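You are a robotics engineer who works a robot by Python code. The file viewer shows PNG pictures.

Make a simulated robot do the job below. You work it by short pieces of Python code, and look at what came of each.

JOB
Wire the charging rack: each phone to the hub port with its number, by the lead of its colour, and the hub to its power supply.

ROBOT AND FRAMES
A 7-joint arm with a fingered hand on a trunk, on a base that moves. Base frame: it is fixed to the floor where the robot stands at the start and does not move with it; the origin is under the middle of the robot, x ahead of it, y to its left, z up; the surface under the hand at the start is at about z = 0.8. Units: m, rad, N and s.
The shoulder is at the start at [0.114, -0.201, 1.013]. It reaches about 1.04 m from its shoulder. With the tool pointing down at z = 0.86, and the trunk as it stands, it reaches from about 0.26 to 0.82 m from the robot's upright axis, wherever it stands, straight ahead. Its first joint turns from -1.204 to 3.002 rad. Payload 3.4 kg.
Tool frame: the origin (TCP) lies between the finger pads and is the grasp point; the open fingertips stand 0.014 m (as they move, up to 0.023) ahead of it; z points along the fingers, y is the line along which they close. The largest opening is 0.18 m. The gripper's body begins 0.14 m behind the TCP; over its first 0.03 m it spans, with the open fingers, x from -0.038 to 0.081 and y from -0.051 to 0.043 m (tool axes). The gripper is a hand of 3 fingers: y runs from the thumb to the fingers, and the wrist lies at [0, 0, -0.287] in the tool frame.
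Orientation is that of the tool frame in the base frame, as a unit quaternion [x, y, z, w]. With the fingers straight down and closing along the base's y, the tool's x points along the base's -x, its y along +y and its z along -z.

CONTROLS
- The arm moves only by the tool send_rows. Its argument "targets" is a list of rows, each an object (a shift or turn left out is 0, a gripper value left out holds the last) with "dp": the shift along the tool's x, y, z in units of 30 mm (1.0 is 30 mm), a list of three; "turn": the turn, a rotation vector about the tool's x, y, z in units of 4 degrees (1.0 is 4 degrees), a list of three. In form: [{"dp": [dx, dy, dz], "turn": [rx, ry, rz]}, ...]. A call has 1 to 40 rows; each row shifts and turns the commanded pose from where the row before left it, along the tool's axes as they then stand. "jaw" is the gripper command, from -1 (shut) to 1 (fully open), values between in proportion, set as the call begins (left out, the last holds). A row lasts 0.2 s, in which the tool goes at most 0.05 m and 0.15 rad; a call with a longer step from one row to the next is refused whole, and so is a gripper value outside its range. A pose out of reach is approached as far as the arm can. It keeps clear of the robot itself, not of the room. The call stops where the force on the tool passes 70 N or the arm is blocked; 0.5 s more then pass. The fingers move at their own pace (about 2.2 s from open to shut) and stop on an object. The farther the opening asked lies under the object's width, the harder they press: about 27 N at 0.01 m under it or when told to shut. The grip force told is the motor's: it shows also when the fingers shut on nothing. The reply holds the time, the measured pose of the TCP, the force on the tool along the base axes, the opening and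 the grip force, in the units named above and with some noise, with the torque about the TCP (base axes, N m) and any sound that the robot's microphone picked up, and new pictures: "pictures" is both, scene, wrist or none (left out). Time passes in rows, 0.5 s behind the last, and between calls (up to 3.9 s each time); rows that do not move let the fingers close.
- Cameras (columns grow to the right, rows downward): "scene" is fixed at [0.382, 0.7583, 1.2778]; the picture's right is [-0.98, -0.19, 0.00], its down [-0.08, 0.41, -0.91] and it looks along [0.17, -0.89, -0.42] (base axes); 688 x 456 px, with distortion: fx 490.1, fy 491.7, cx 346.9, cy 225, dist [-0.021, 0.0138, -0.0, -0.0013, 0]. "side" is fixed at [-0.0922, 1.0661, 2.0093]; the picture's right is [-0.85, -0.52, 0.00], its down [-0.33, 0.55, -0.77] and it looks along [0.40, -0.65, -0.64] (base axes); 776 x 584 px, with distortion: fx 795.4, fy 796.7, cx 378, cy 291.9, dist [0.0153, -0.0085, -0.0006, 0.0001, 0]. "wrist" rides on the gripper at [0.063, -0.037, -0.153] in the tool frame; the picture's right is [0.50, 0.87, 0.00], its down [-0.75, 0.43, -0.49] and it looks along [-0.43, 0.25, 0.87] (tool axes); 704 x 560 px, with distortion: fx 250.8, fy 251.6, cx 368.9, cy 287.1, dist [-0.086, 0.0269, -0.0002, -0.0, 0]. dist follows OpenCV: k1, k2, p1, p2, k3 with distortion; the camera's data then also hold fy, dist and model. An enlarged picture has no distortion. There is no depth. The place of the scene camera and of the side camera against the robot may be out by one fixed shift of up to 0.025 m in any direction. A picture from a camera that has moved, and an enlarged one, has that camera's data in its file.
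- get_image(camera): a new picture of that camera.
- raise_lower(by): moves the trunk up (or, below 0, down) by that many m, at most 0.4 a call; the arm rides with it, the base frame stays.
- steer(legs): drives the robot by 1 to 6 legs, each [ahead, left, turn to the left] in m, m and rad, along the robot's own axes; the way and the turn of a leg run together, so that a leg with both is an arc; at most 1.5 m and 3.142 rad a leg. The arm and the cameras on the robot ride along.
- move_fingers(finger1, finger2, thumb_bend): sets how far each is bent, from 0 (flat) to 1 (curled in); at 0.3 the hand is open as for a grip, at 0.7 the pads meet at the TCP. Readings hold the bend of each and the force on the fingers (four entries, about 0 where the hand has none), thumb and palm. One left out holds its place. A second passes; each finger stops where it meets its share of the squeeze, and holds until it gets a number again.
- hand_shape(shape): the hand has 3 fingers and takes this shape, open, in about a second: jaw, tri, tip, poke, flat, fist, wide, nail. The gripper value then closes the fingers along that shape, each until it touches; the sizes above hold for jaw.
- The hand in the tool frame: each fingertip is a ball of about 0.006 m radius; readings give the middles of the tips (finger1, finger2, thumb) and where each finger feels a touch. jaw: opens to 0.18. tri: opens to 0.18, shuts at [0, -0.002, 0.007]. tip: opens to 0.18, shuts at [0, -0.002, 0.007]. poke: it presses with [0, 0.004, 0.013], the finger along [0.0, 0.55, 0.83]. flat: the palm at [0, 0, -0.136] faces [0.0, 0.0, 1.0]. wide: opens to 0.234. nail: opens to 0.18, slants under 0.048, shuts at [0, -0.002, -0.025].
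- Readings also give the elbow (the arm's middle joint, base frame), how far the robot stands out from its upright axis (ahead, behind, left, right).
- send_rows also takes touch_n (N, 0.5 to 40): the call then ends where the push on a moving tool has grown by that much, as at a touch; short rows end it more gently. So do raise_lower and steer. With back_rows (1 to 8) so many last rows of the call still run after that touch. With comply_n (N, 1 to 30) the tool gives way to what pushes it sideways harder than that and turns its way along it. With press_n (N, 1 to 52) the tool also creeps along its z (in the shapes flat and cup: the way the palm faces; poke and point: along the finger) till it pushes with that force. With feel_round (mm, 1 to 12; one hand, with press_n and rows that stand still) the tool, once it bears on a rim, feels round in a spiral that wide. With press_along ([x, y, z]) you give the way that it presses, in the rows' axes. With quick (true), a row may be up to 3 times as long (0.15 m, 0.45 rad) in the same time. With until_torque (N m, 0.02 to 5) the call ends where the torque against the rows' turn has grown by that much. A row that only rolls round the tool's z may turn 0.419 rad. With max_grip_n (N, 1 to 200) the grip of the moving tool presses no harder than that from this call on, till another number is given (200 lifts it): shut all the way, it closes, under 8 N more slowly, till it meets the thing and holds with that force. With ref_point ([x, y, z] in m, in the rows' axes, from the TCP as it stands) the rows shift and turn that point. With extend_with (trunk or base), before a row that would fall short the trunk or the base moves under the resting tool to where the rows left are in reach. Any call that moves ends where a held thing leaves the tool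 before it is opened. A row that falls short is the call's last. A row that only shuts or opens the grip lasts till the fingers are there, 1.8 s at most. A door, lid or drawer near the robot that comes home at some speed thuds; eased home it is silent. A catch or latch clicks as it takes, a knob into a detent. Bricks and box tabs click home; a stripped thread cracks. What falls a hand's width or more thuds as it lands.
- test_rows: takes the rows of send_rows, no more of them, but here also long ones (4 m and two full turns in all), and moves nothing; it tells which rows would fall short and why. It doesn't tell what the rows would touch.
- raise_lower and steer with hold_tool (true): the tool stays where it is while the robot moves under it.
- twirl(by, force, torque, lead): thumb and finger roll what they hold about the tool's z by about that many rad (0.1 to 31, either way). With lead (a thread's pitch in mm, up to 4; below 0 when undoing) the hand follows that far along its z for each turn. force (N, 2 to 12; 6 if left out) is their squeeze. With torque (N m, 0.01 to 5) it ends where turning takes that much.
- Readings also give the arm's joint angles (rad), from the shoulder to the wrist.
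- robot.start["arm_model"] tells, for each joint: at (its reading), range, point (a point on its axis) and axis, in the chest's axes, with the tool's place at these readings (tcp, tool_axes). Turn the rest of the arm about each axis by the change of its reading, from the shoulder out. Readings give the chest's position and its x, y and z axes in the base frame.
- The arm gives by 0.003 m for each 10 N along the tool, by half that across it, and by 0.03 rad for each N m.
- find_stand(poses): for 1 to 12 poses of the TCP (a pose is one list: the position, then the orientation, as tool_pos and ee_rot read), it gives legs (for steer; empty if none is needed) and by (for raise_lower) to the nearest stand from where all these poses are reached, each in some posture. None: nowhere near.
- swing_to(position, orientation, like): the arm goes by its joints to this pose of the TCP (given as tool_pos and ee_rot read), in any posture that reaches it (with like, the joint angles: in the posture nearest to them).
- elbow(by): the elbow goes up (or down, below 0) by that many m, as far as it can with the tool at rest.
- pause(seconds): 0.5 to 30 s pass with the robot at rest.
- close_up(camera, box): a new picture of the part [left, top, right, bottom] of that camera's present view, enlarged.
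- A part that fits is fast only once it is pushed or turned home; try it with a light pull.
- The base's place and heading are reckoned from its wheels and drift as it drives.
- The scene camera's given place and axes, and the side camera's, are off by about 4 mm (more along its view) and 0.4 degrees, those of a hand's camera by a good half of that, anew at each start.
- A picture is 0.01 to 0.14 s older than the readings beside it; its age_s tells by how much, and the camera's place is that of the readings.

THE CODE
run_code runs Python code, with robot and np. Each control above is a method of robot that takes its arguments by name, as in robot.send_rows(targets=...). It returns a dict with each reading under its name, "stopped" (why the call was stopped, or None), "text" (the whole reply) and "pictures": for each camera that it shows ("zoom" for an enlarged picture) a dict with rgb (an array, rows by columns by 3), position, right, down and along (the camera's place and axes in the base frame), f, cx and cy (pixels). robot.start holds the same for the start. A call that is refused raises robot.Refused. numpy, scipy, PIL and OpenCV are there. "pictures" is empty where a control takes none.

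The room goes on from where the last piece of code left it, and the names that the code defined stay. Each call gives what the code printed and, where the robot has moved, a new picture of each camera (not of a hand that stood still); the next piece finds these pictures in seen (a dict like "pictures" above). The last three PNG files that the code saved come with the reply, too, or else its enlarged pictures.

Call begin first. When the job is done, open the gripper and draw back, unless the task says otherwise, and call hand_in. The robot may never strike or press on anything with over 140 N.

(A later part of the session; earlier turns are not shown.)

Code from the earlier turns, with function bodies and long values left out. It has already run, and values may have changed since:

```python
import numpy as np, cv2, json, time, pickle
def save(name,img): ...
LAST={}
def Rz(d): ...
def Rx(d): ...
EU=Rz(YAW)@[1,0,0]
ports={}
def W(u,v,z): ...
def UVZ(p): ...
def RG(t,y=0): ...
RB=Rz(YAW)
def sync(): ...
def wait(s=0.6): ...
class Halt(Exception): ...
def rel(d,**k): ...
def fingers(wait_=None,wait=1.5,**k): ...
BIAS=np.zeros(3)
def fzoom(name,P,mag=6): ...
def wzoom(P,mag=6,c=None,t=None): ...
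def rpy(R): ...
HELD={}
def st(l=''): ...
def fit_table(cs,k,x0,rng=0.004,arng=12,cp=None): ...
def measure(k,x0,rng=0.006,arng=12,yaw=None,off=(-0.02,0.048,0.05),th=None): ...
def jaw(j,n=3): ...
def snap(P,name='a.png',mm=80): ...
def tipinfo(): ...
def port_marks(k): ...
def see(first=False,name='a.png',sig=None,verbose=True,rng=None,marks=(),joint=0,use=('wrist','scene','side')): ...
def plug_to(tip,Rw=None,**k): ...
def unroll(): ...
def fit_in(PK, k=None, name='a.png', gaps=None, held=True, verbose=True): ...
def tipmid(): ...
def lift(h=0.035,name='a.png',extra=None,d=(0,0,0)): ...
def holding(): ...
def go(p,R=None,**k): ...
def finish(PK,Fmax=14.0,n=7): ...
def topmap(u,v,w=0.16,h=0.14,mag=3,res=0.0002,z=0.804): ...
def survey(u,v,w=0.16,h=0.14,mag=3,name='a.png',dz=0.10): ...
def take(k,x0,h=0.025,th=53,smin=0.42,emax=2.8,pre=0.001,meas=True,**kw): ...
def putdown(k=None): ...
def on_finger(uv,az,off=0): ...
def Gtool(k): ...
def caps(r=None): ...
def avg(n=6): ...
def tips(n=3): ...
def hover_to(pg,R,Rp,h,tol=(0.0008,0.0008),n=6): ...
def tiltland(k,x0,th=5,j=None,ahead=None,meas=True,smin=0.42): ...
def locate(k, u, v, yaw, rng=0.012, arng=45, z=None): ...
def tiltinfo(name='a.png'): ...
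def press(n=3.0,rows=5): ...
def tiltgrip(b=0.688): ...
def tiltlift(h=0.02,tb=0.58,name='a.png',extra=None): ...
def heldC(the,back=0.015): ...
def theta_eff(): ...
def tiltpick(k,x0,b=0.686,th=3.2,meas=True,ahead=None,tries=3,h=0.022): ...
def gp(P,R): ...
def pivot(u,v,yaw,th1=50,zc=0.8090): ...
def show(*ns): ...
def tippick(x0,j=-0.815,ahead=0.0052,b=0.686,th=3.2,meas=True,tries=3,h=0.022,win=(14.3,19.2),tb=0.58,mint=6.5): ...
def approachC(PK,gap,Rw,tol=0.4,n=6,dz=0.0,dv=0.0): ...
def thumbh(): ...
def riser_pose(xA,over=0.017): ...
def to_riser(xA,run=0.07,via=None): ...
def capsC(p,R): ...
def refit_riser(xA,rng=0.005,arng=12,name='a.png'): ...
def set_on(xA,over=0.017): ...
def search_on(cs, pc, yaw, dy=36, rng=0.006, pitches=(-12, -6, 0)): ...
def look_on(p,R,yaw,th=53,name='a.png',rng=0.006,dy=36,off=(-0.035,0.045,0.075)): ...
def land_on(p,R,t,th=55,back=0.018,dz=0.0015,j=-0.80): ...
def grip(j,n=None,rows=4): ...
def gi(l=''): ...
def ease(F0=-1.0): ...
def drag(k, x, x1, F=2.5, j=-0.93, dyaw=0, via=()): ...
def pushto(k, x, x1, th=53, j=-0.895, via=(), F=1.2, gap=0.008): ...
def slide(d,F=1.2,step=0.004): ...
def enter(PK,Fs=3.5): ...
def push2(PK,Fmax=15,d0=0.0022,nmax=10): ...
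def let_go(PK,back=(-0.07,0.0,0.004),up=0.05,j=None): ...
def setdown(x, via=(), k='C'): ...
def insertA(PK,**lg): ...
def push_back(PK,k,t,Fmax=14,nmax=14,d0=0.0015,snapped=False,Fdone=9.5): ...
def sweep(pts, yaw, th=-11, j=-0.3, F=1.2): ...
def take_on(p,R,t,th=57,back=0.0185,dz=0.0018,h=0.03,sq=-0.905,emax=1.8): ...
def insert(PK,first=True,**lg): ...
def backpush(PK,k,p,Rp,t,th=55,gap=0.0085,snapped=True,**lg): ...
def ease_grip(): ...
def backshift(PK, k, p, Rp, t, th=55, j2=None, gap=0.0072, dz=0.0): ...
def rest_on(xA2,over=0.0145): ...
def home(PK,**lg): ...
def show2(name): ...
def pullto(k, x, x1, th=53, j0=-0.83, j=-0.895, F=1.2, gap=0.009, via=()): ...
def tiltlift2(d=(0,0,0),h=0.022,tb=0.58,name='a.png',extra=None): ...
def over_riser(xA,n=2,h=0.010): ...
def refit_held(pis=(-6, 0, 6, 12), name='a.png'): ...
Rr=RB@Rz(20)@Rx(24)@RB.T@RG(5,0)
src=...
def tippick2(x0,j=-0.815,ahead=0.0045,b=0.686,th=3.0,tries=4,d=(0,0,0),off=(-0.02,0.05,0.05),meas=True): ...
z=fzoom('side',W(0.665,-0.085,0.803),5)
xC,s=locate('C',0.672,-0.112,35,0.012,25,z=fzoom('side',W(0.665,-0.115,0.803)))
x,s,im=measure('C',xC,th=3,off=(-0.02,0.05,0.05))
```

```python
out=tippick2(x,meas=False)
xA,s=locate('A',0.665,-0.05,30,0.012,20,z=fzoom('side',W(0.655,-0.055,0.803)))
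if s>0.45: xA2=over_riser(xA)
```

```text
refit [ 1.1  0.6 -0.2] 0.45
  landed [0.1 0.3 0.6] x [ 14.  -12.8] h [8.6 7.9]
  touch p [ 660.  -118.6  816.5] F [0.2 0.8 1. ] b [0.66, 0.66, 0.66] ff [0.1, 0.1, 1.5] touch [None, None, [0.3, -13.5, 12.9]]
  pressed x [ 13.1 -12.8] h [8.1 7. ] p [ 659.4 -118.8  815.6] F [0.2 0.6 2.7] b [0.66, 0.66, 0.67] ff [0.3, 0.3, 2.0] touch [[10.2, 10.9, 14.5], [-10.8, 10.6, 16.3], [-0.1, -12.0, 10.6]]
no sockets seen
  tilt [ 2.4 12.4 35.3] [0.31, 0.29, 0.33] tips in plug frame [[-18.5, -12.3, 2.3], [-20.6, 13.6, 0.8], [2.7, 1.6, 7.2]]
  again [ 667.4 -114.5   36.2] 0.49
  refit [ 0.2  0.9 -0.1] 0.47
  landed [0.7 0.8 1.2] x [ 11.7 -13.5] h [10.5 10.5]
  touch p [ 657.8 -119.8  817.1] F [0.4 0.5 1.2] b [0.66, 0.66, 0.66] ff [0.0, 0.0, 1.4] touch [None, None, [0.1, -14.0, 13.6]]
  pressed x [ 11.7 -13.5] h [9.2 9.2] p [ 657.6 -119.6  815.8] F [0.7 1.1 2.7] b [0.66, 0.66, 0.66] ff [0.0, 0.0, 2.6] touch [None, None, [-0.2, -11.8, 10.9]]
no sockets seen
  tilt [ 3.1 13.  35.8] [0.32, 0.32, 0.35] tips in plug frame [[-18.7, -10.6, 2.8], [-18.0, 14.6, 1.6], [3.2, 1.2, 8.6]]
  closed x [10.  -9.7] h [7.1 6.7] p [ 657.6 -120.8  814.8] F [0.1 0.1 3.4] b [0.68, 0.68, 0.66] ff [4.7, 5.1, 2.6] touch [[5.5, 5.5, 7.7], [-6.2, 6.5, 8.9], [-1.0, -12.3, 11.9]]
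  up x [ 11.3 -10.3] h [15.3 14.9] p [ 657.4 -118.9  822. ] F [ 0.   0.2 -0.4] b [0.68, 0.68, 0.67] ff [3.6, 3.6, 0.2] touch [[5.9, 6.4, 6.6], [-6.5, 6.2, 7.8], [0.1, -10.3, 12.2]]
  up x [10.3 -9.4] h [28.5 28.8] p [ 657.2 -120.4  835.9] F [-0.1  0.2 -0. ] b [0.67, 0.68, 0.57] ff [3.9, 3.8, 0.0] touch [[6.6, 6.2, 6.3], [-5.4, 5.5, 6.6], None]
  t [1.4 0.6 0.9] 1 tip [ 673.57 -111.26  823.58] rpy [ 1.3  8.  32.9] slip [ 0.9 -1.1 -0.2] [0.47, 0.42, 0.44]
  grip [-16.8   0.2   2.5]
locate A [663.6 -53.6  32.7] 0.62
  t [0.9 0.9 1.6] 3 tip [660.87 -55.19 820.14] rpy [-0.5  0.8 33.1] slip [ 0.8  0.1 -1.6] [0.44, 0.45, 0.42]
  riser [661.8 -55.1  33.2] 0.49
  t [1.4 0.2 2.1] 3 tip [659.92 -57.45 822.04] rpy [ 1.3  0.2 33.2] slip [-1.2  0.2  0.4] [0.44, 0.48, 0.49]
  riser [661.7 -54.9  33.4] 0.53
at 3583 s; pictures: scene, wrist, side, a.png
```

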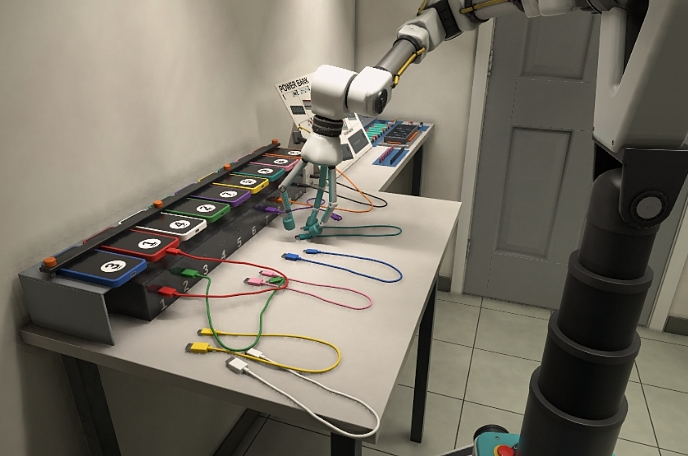

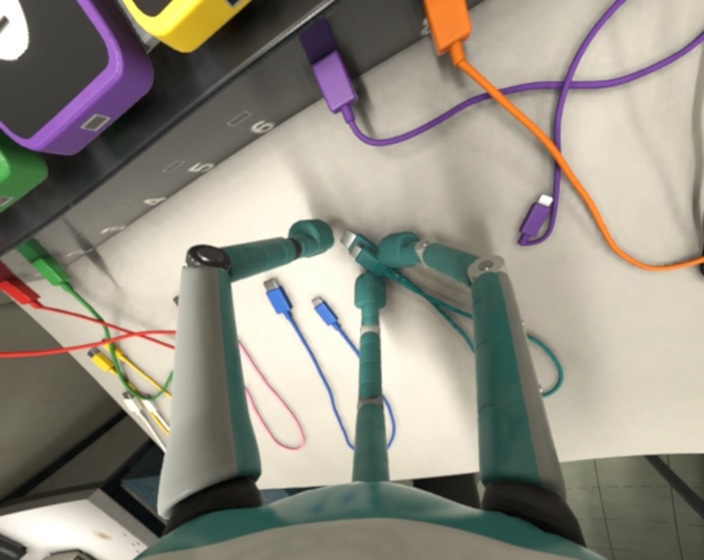

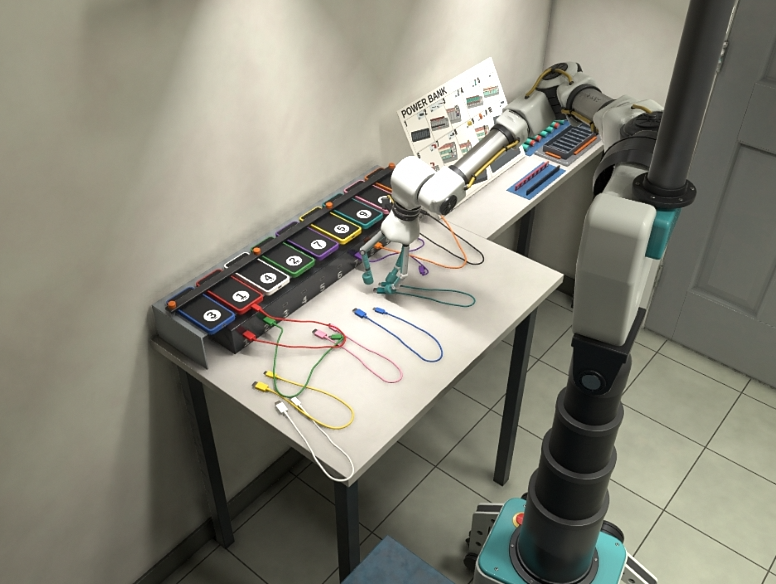

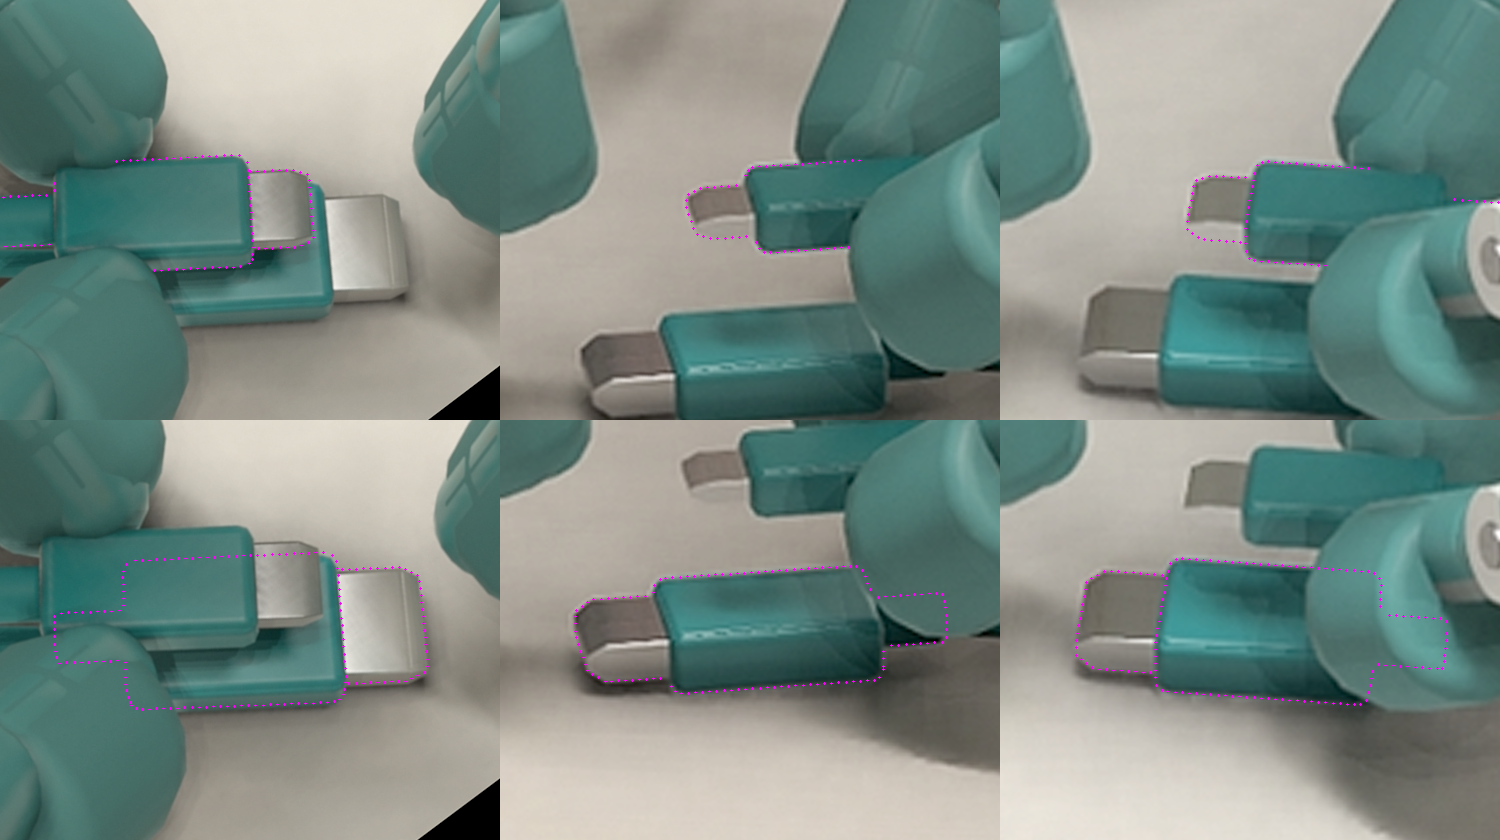

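```python
p,R,t=rest_on(xA2,over=0.013)
```

```text
set [-0.1  1.1  0.4] stopped in row 7: the force on the tool changed by as much as was asked; the commanded pose now lies on the row's line, as far along as the tool got
  down x [  8.7 -12.1] h [14.  11.5] p [639.9 -66.  820.7] F [ 0.2 -0.5  1. ] b [0.69, 0.66, 0.57] ff [4.2, 3.4, 0.0] touch [[4.8, 5.0, 7.7], [-8.1, 6.3, 7.7], None]
  open x [ 14.4 -15.9] h [12.1 10.6] p [640.  -65.9 820.2] F [-0.1  0.  -0.1] b [0.65, 0.65, 0.57] ff [0.0, 0.1, 0.0] touch []
  on riser [650.1 -56.4 811.4] [ 0.2 -4.3 41.9] [0.41, 0.57, 0.55] t [ 0.   0.2 -0.8] 4
  C front in A frame [-10.5   5.2   8.1] pinch [-28.3   2.5   6.7]
at 3599 s; pictures: scene, wrist, side, a.png
```

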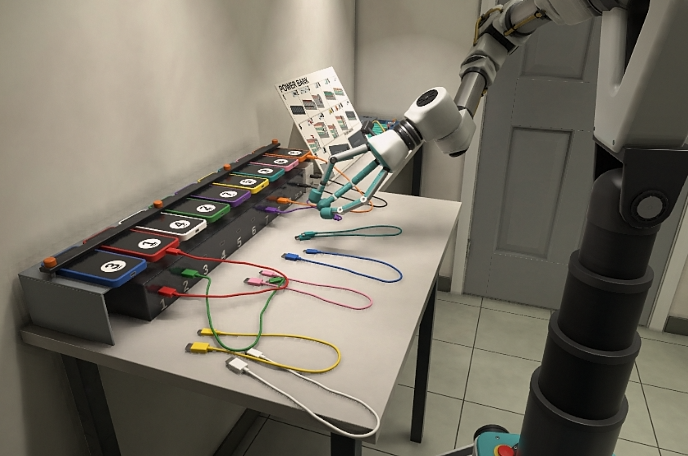

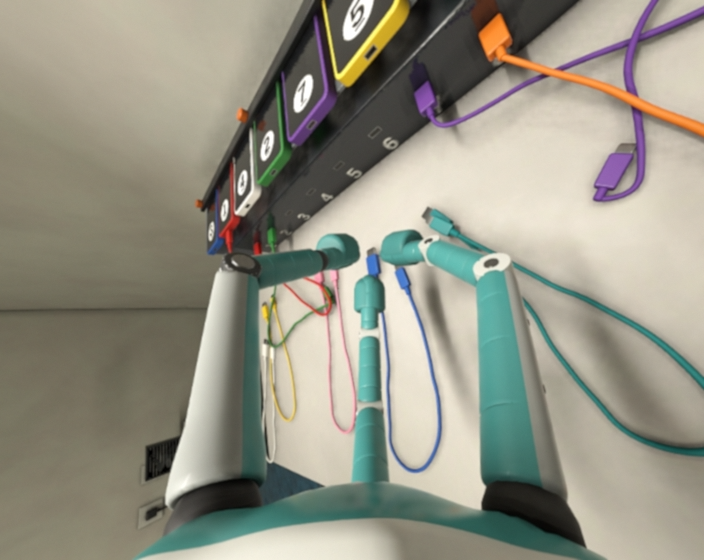

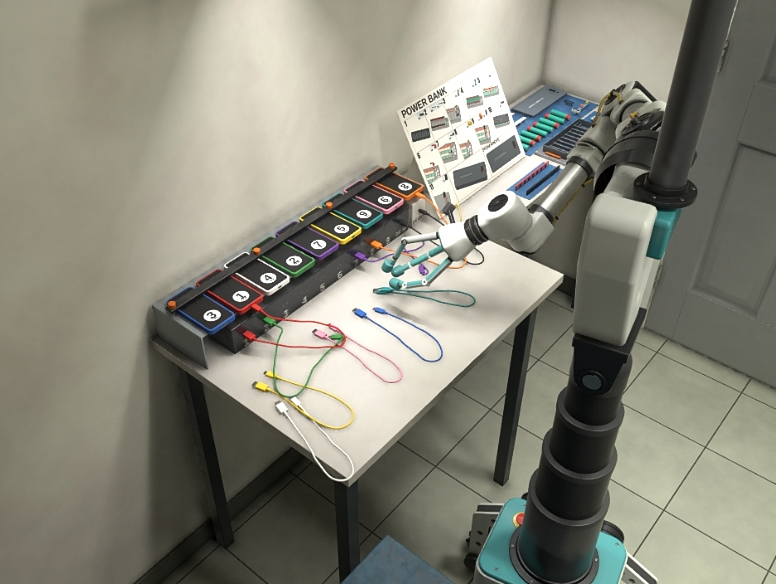

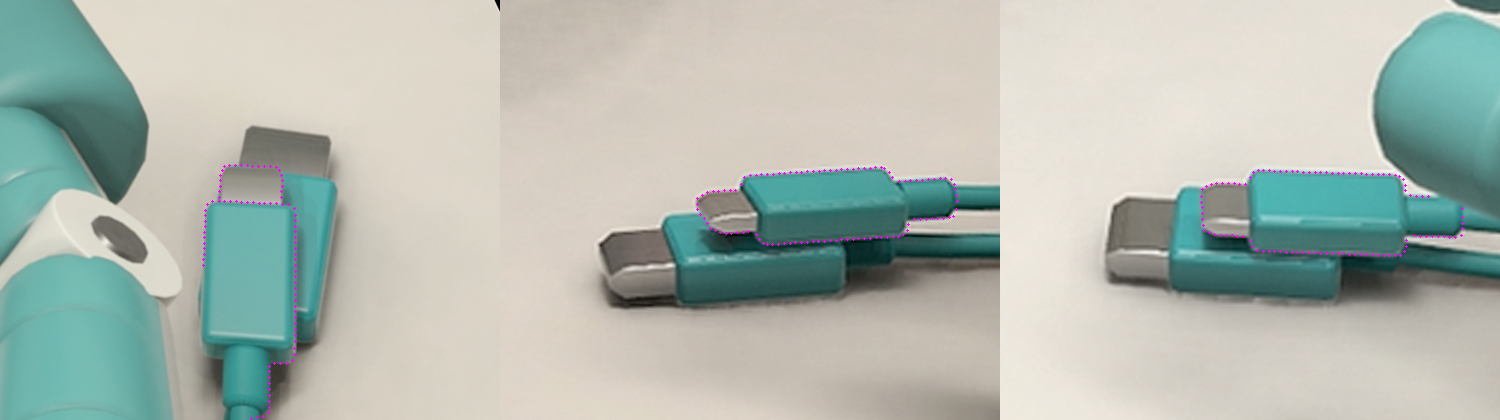

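```python
e=land_on(p,R,t,th=55,back=0.019,dz=0.001)
grip(-0.885,None,3); wait(0.7); gi('  closed'); wait(1.0); gi('  closed')
snap(HELD['Gw'],mm=60)
```

```text
landed [ 0.4 -0.1 -0.3] x [ 14.9 -12.2] h [11.2 10.7] None
  touch p [634.9 -70.2 820.5] F [ 0.3 -0.2  0.3] b [0.66, 0.66, 0.66] ff [0.1, 0.0, 0.0] touch []
  closed tips [[11.0, 4.6, 6.1], [-10.0, 0.7, 6.5], [-0.4, -6.5, 4.9]] ff [6.1, 5.9, 1.8] w 0.0124 gf 7.3 F [-0.1  0.1 -0.2] touch [[7.1, 3.3, 5.8], [-5.0, 2.9, 6.2], [0.1, -0.1, 7.1]]
  closed tips [[11.0, 4.6, 6.1], [-9.3, 2.0, 5.9], [0.0, -5.3, 3.8]] ff [7.2, 7.3, 1.9] w 0.0138 gf 9.2 F [ 0.   0.1 -0.4] touch [[7.4, 2.5, 5.7], [-5.1, 2.1, 6.2], [0.1, -0.6, 5.9]]
at 3611 s; pictures: scene, wrist, side, a.png
```

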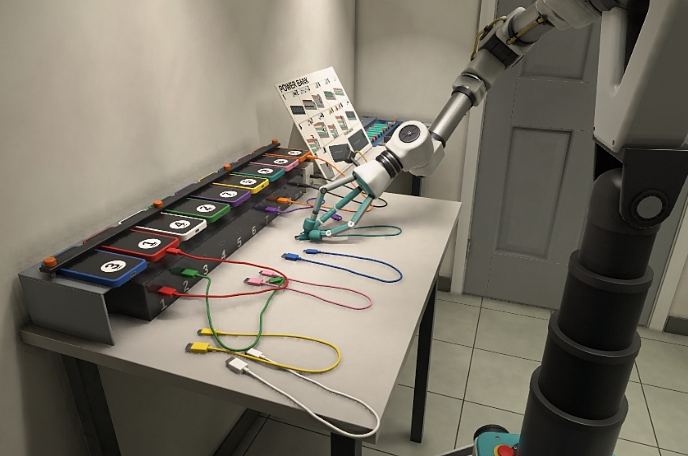

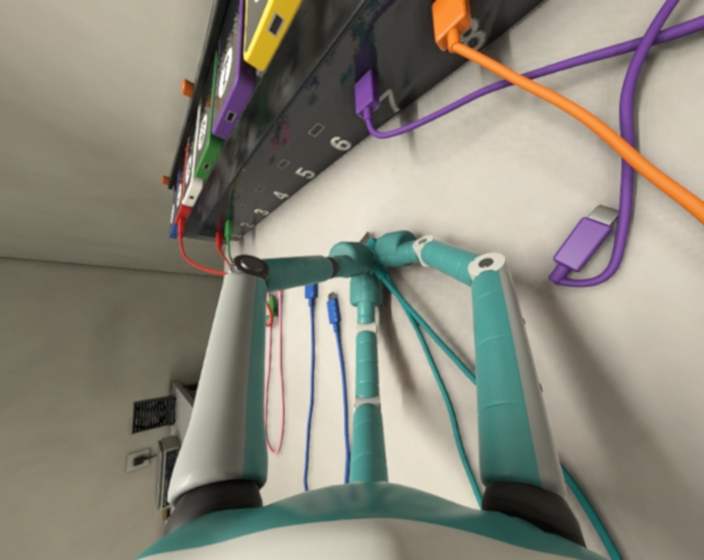

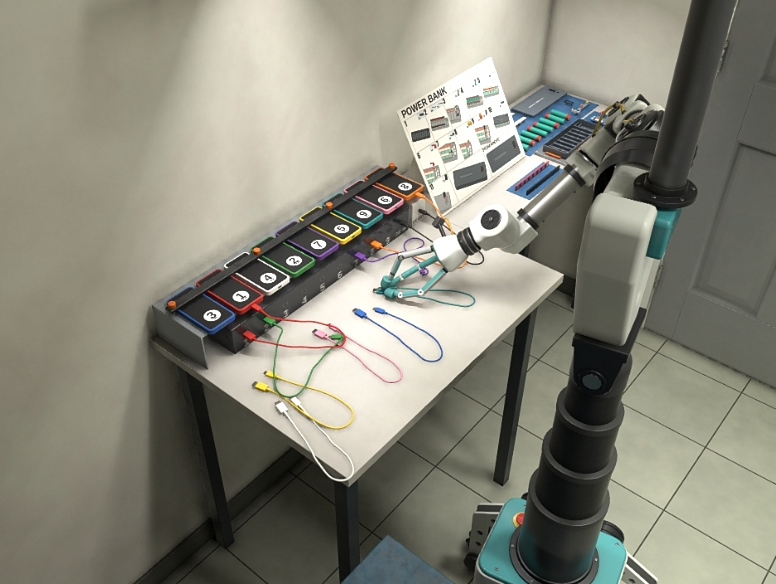

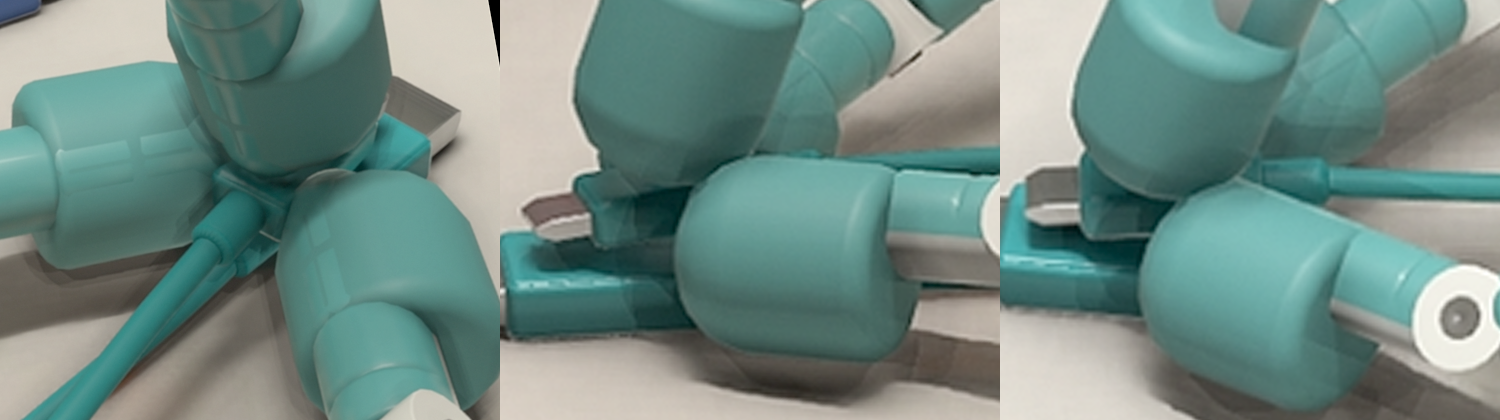

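```python
HELD['back']=0.019; lift(0.015); refit_held(pis=(0,6,12,18)); gi('held')
```

```text
lifted p [635.3 -70.4 836.1] F [ 0.2 -0.1 -0.1] b [0.68, 0.69, 0.68] ff [6.4, 6.4, 1.9] touch [[6.5, 3.1, 5.7], [-4.8, 1.9, 6.0], [0.2, -1.5, 7.0]]
  t [1.1 0.7 1.6] 4 tip [657.06 -51.74 827.02] rpy [ 5.   3.8 40.9] slip [-2.1  0.3 -3.6] [0.35, 0.62, 0.52]
  grip in plug frame [-17.5  -0.6   3.4]
  refit [ 4.3  4.3 41.4] [0.37, 0.61, 0.51] grip [-17.6  -0.5   3.2] theta 59.3
held tips [[12.1, 4.0, 6.3], [-9.0, 1.4, 5.7], [0.0, -5.3, 3.8]] ff [5.7, 5.8, 1.0] w 0.0119 gf 6.7 F [0.2 0.  0. ] touch [[6.9, 4.9, 5.9], [-4.8, 1.4, 6.2], [-0.1, -0.8, 6.9]]
at 3616 s; pictures: scene, wrist, side, a.png
```

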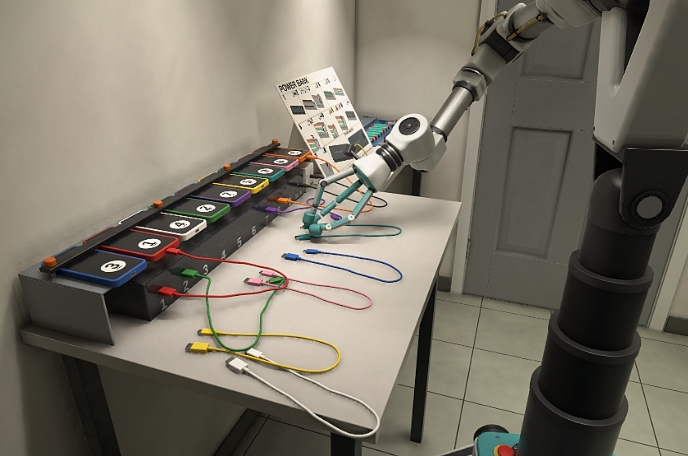

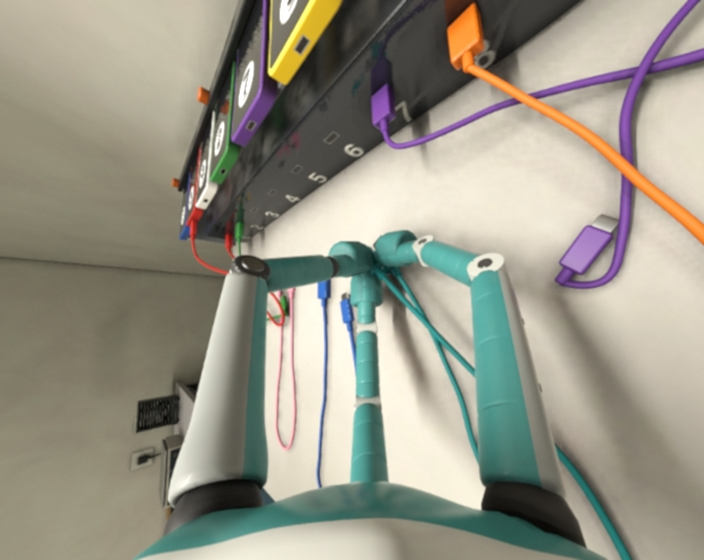

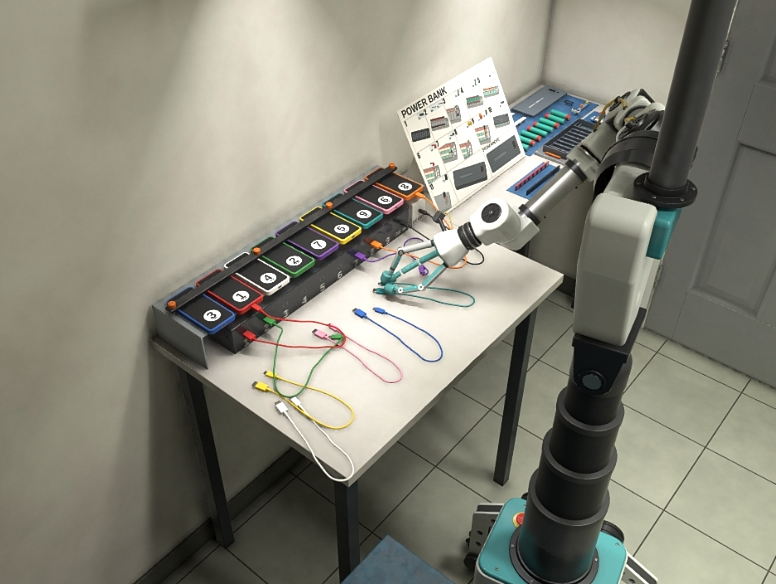

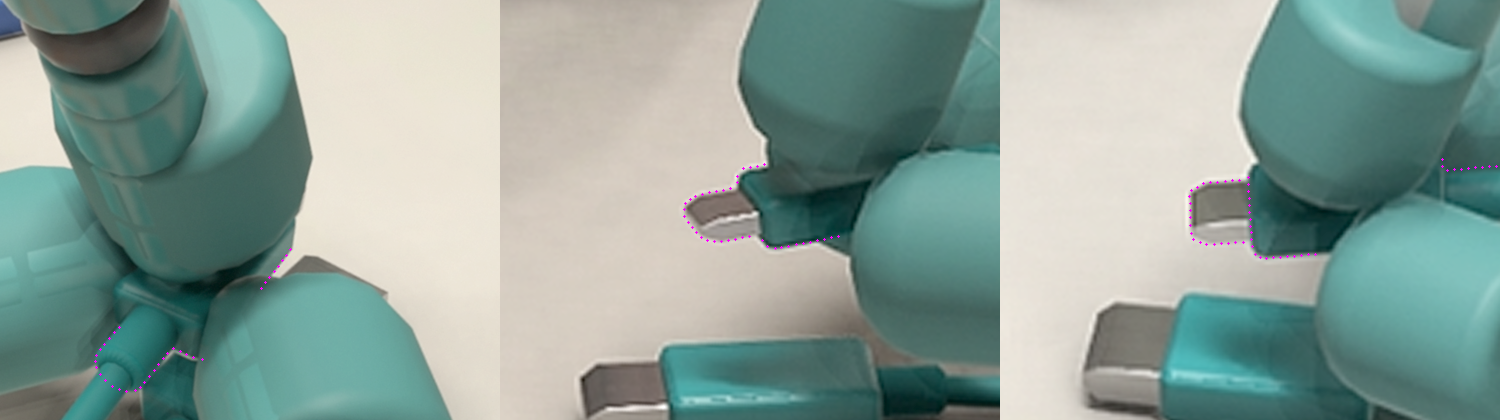

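```python
def gs(l=''):
    r=LAST; T=np.array(r['fingertips'])*1000; t=r.get('touch') or [None]*3
    print(l,'x',np.round(T[:2,0],1),'y',np.round(T[:,1],1),'ff',[r['finger forces'][i] for i in (0,1,4)],'w',r['grip_width'],'touch',[None if a is None else np.round(np.array(a)*1000,1).tolist() for a in t])
for j in (-0.90,-0.912):
    grip(j,None,2); gs(j)
    for i in range(2): wait(1.0); gs('   ')
    if not holding(): break
```

```text
-0.9 x [ 10.3 -10. ] y [ 3.1  0.9 -3.7] ff [11.0, 10.6, 5.2] w 0.0138 touch [[6.9, 2.8, 6.3], [-5.0, 1.3, 5.4], [0.4, 0.6, 4.9]]
    x [10.6 -8.8] y [ 3.   1.9 -4.7] ff [8.6, 8.9, 2.8] w 0.0122 touch [[6.6, 2.8, 6.0], [-5.2, 2.0, 6.3], [-0.6, -0.8, 6.1]]
    x [10.9 -8.8] y [ 4.2  1.9 -4.5] ff [9.1, 9.0, 1.9] w 0.0128 touch [[7.7, 4.2, 6.3], [-5.6, 1.5, 5.8], [0.1, -0.1, 6.3]]
-0.912 x [ 9.8 -8.8] y [ 3.5  1.9 -2.1] ff [12.5, 12.1, 4.1] w 0.0128 touch [[6.7, 2.5, 5.7], [-5.8, 3.5, 6.2], [-0.9, 1.2, 4.9]]
    x [ 9.8 -8.8] y [ 3.5  1.9 -2.5] ff [12.1, 12.0, 2.6] w 0.0128 touch [[7.7, 3.7, 6.4], [-5.0, 2.1, 6.3], [0.7, 0.8, 6.0]]
    x [11.3 -8.8] y [ 4.1  1.9 -4.3] ff [10.7, 10.8, 1.3] w 0.0129 touch [[6.8, 3.2, 6.4], [-4.7, 3.4, 6.6], [0.2, 1.0, 5.7]]
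at 3622 s; pictures: scene, wrist, side
```

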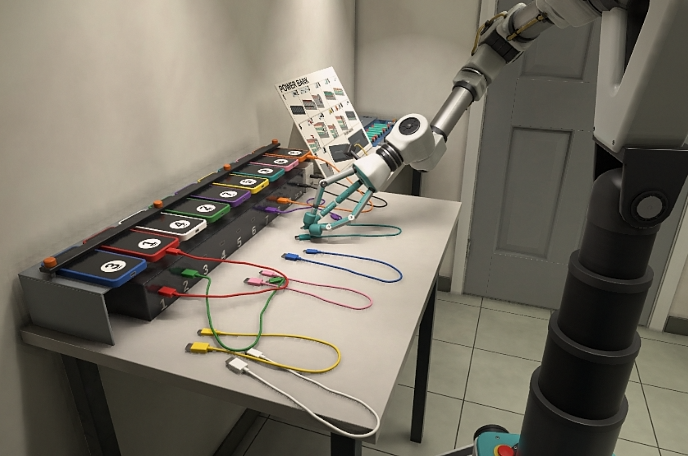

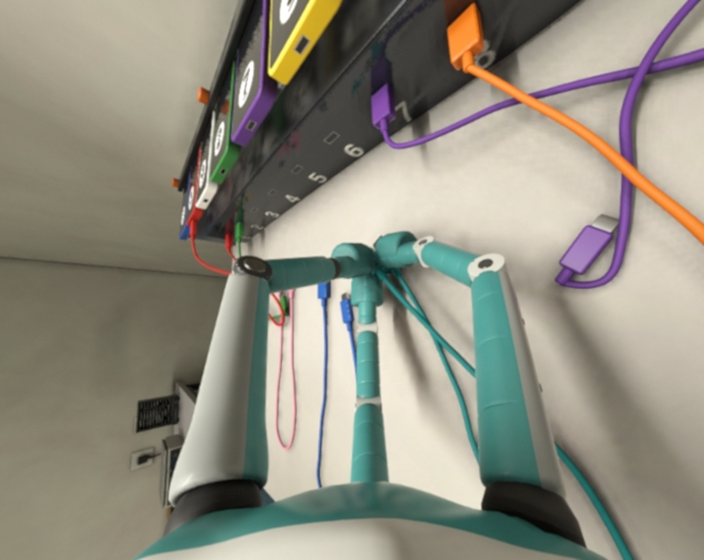

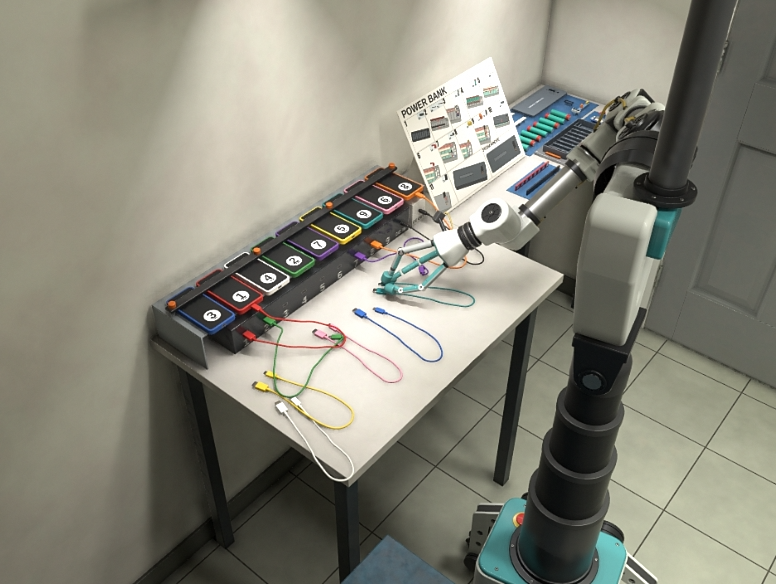

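```python
for j in (-0.93,):
    grip(j,None,2); gs(j)
    for i in range(3): wait(1.0); gs('   ')
if holding(): see(True,None,rng=0.002,sig=(2,2,2,5,8,5)); refit_held(pis=(0,6,12,18))
else: snap(tipmid())
```

```text
-0.93 x [10.  -8.1] y [ 4.3  2.2 -1.6] ff [17.7, 17.5, 5.5] w 0.0128 touch [[6.4, 4.9, 5.7], [-5.4, 1.7, 5.4], [0.3, 1.4, 5.4]]
    x [10.  -8.2] y [ 4.3  2.2 -1.8] ff [16.7, 16.5, 4.7] w 0.0121 touch [[7.1, 3.2, 6.0], [-4.5, 2.1, 6.0], [0.4, 0.5, 5.3]]
    x [10.  -8.1] y [ 4.3  3.1 -3.4] ff [15.2, 15.0, 3.0] w 0.0129 touch [[6.7, 3.9, 5.7], [-5.2, 2.9, 5.4], [0.2, 0.6, 5.8]]
    x [10.  -8.1] y [ 4.3  3.1 -1.7] ff [17.5, 17.1, 3.3] w 0.0128 touch [[7.5, 3.6, 6.8], [-4.9, 3.1, 5.8], [0.5, 0.5, 4.8]]
  t [1.1 0.7 1.6] 4 tip [656.96 -53.5  825.69] rpy [ 5.8  4.9 38.7] slip [-1.1 -1.2 -1.2] [0.3, 0.61, 0.53]
  refit [ 5.8  4.4 39.3] [0.31, 0.62, 0.53] grip [-16.5  -0.1   4.3] theta 59.4
at 3626 s; pictures: scene, wrist, side, a.png
```

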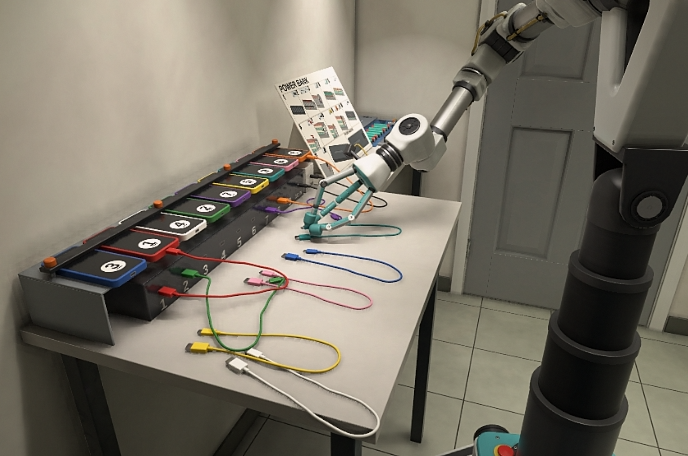

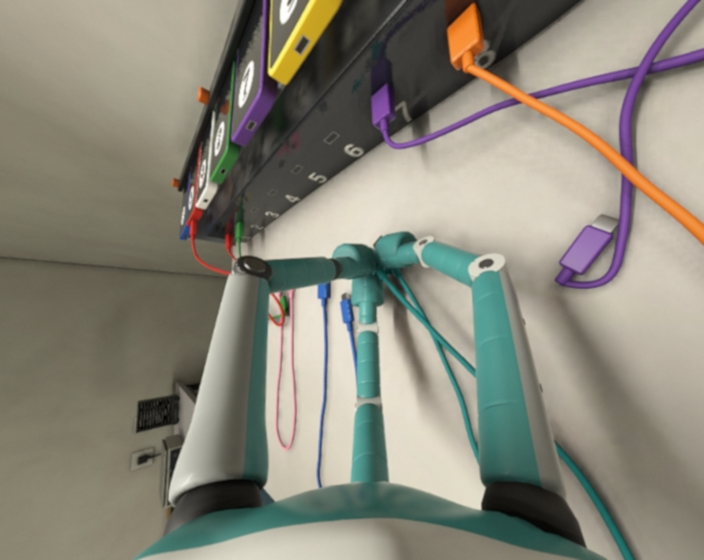

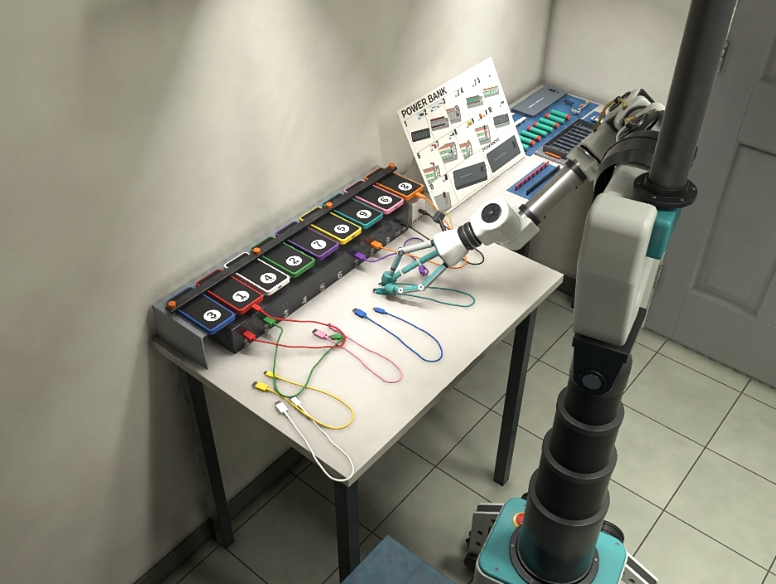

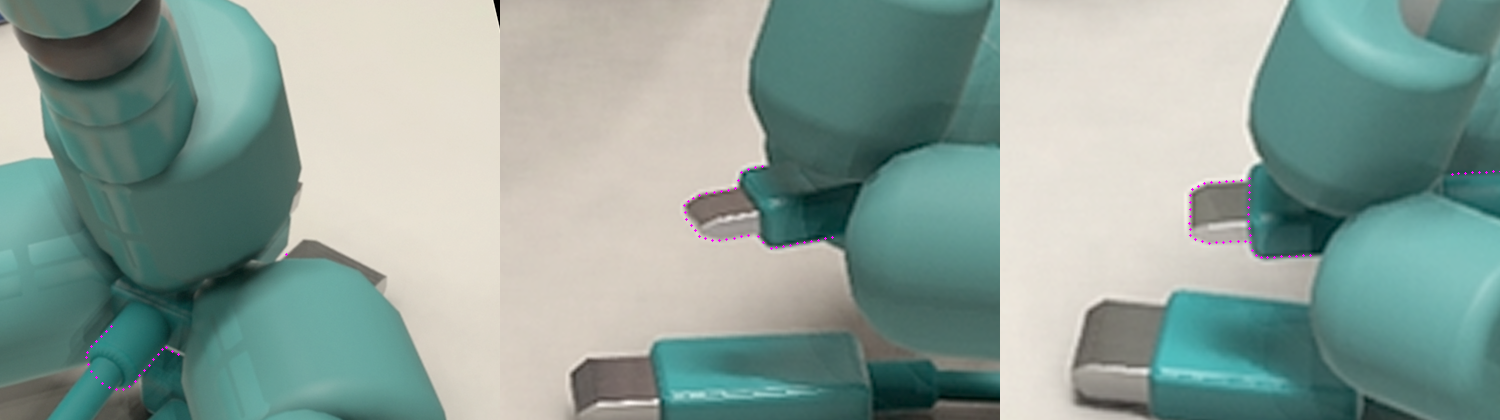

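```python
PK='teal'
plug_to(W(0.68,-0.075,0.895),RB@Rz(28),step=0.008,w=0)
plug_to(ports[PK]-0.04*EU,step=0.008); gs('there')
see(True,marks=[port_marks(PK)],sig=(2,2,2,3,6,5),rng=0.003)
print('grip',np.round(HELD['R'].T@(HELD['G']-HELD['p'])*1000,1),theta_eff())
p,R,t=enter(PK); gs('in')
```

```text
there x [10.  -8.3] y [ 5.3  2.7 -3.5] ff [15.8, 15.8, 1.5] w 0.0122 touch [[6.6, 3.6, 5.6], [-5.3, 2.7, 6.0], [-1.6, 0.4, 6.9]]
  t [-0.5  0.8  0.2] 4 tip [ 717.35 -160.87  898.45] rpy [-0.2 -0.1 -0.1] slip [ 1.4 -0.3  1.8] [0.39, 0.4, 0.39]
grip [-17.9   0.    2.6] 59.20187216963254
  t [0.5 1.  1.4] 4 tip [ 745.94 -163.45  900.14] rpy [ 1.1 -4.5 -0.3] slip [-1.7  0.2 -0.1] [0.36, 0.34, 0.36]
  approach [-5.12 -0.17 -0.65] tries 3
  t [0.2 1.5 1.3] 4 tip [ 752.31 -162.79  895.22] rpy [-0.5 -1.8 -2.5] slip [-0.6 -0.1 -1.5] [0.41, 0.3, 0.32]
  before [-5.94  0.01 -2.08]
  approach [-4.27  0.15 -0.29] tries 2
  creep [(-3.3, -0.3, -1.0, -0.3), (-0.3, 0.7, 0.8, -1.1), (-1.5, 0.2, 0.7, -2.1), (0.0, -0.7, -1.9, -3.4), (0.9, 0.2, -0.8, -5.6)]
  crept p [ 733.8 -163.6  907. ] F [-5.6  0.3  0.8] b [0.68, 0.69, 0.76] ff [17.1, 17.6, 2.5] touch [[7.4, 4.6, 5.4], [-5.3, 4.0, 5.5], [0.5, 1.8, 5.5]]
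  in teal front [-4.78 -0.33  0.46] rpy [-0.3  4.6  3.5] [0.46, 0.32, 0.4] t [1.6 0.4 1.5]
in x [10.  -8.5] y [ 5.3  2.7 -1.5] ff [17.1, 17.6, 2.5] w 0.012 touch [[7.4, 4.6, 5.4], [-5.3, 4.0, 5.5], [0.5, 1.8, 5.5]]
at 3649 s; pictures: scene, wrist, side, a.png
```

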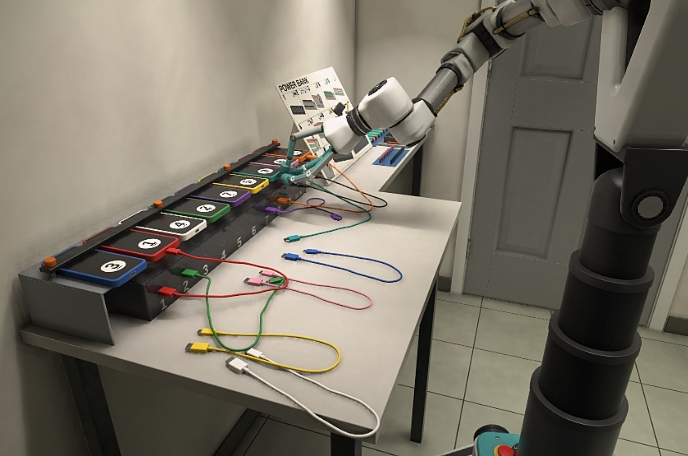

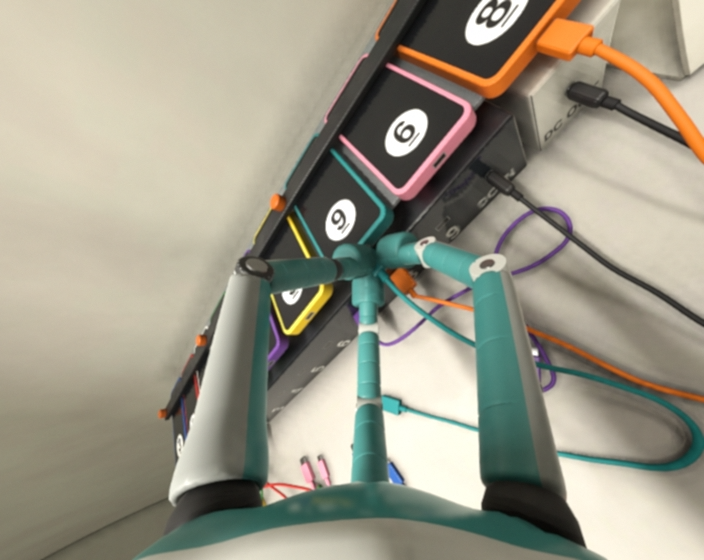

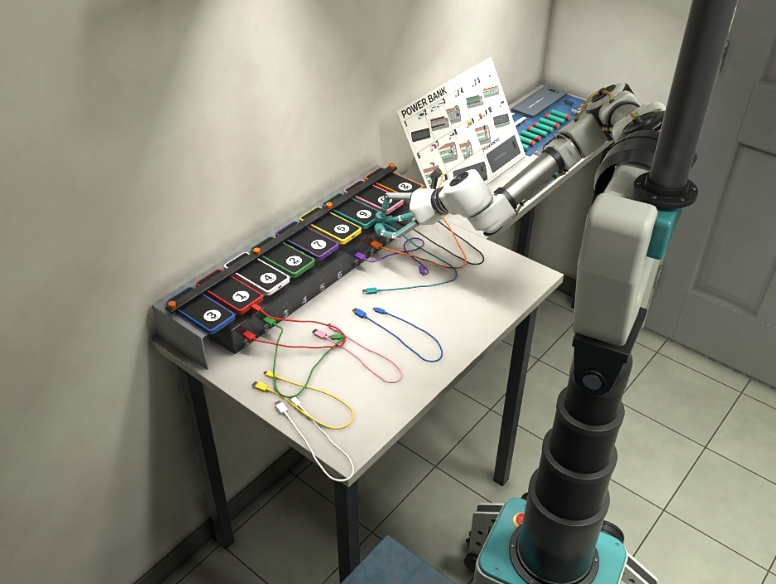

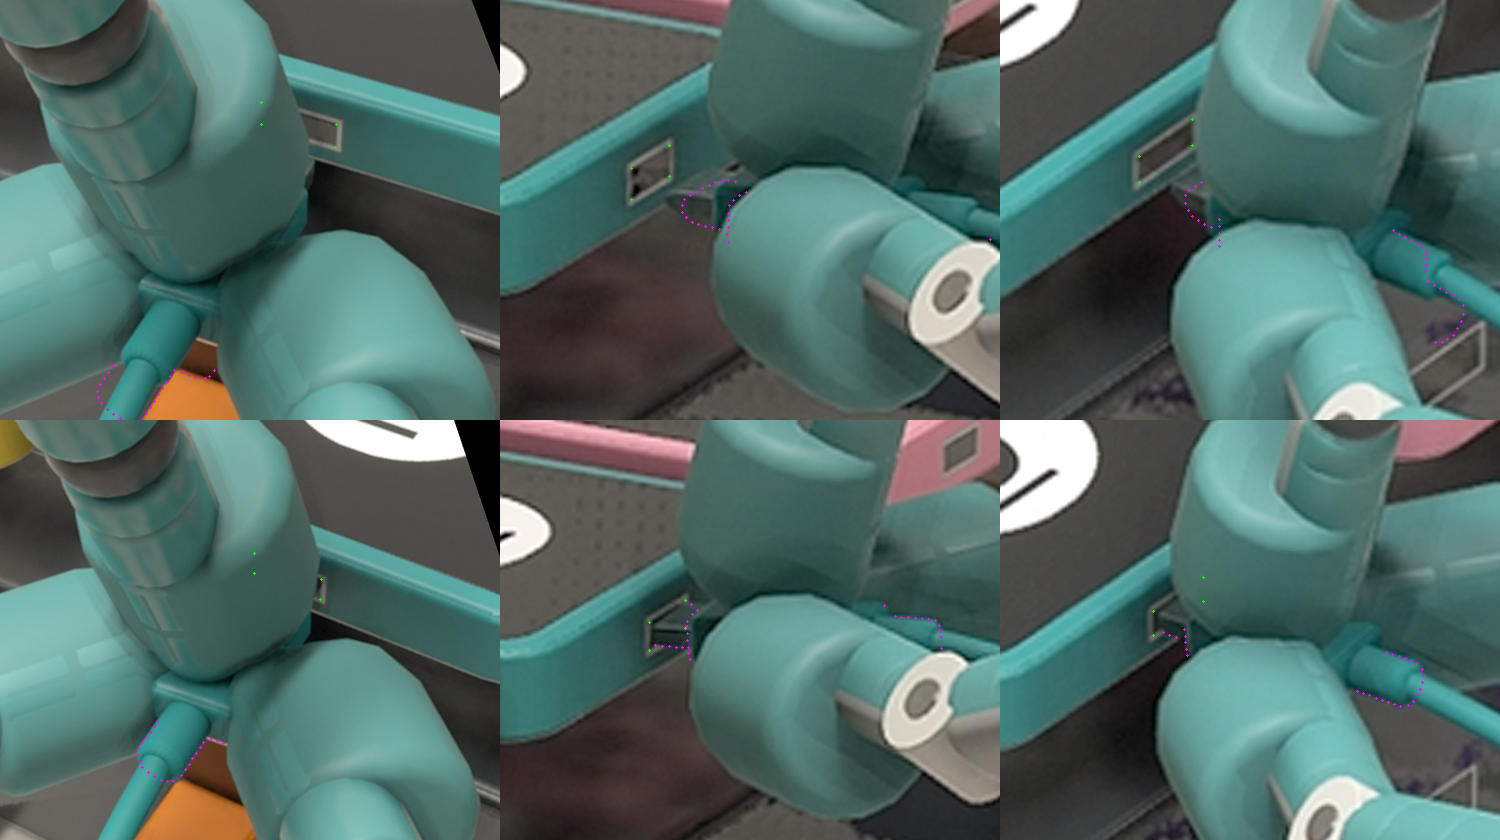

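```python
rel(W(0,0.001,-0.0015),lrn=False,w=0.5,soft=True); gs('levelled')
p,R,t,img=fit_in(PK,name=None)
sn=push2(PK,Fmax=14); p,R,t,img2=fit_in(PK,name=None); gs('pushed'); save('a.png',np.vstack([img,img2]))
```

```text
levelled x [10.  -8.5] y [ 5.3  2.7 -1.5] ff [15.8, 16.3, 2.2] w 0.0121 touch [[7.1, 4.9, 6.3], [-4.9, 3.6, 5.8], [0.1, 0.6, 6.0]]
  in teal front [-4.67 -0.22 -0.04] rpy [-0.  -0.4  2.6] [0.5, 0.35, 0.37] t [0.9 1.4 1.5]
!! heard: snap
  push [(-4.6, -5.6, 1.9), (-4.0, -9.0, 1.9), (-1.6, -9.9, 1.0), (-1.8, -10.3, 2.4), (2.0, -7.7, 3.5), (2.9, -10.9, 3.5)] SNAP
  end p [ 742.3 -162.7  905.6] F [-10.8   0.4   2.1] b [0.68, 0.69, 0.77] ff [18.8, 19.4, 2.8] touch [[7.4, 6.1, 5.8], [-4.9, 6.2, 4.5], [-1.6, 2.2, 5.8]]
  in teal front [ 0.09 -0.01 -0.03] rpy [ 0.4 -4.1  1.5] [0.49, 0.5, 0.4] t [1.1 1.2 1.1]
pushed x [10.1 -8.1] y [ 5.7  3.4 -1.3] ff [18.8, 19.4, 2.8] w 0.0127 touch [[7.4, 6.1, 5.8], [-4.9, 6.2, 4.5], [-1.6, 2.2, 5.8]]
at 3655 s; pictures: scene, wrist, side, a.png
```

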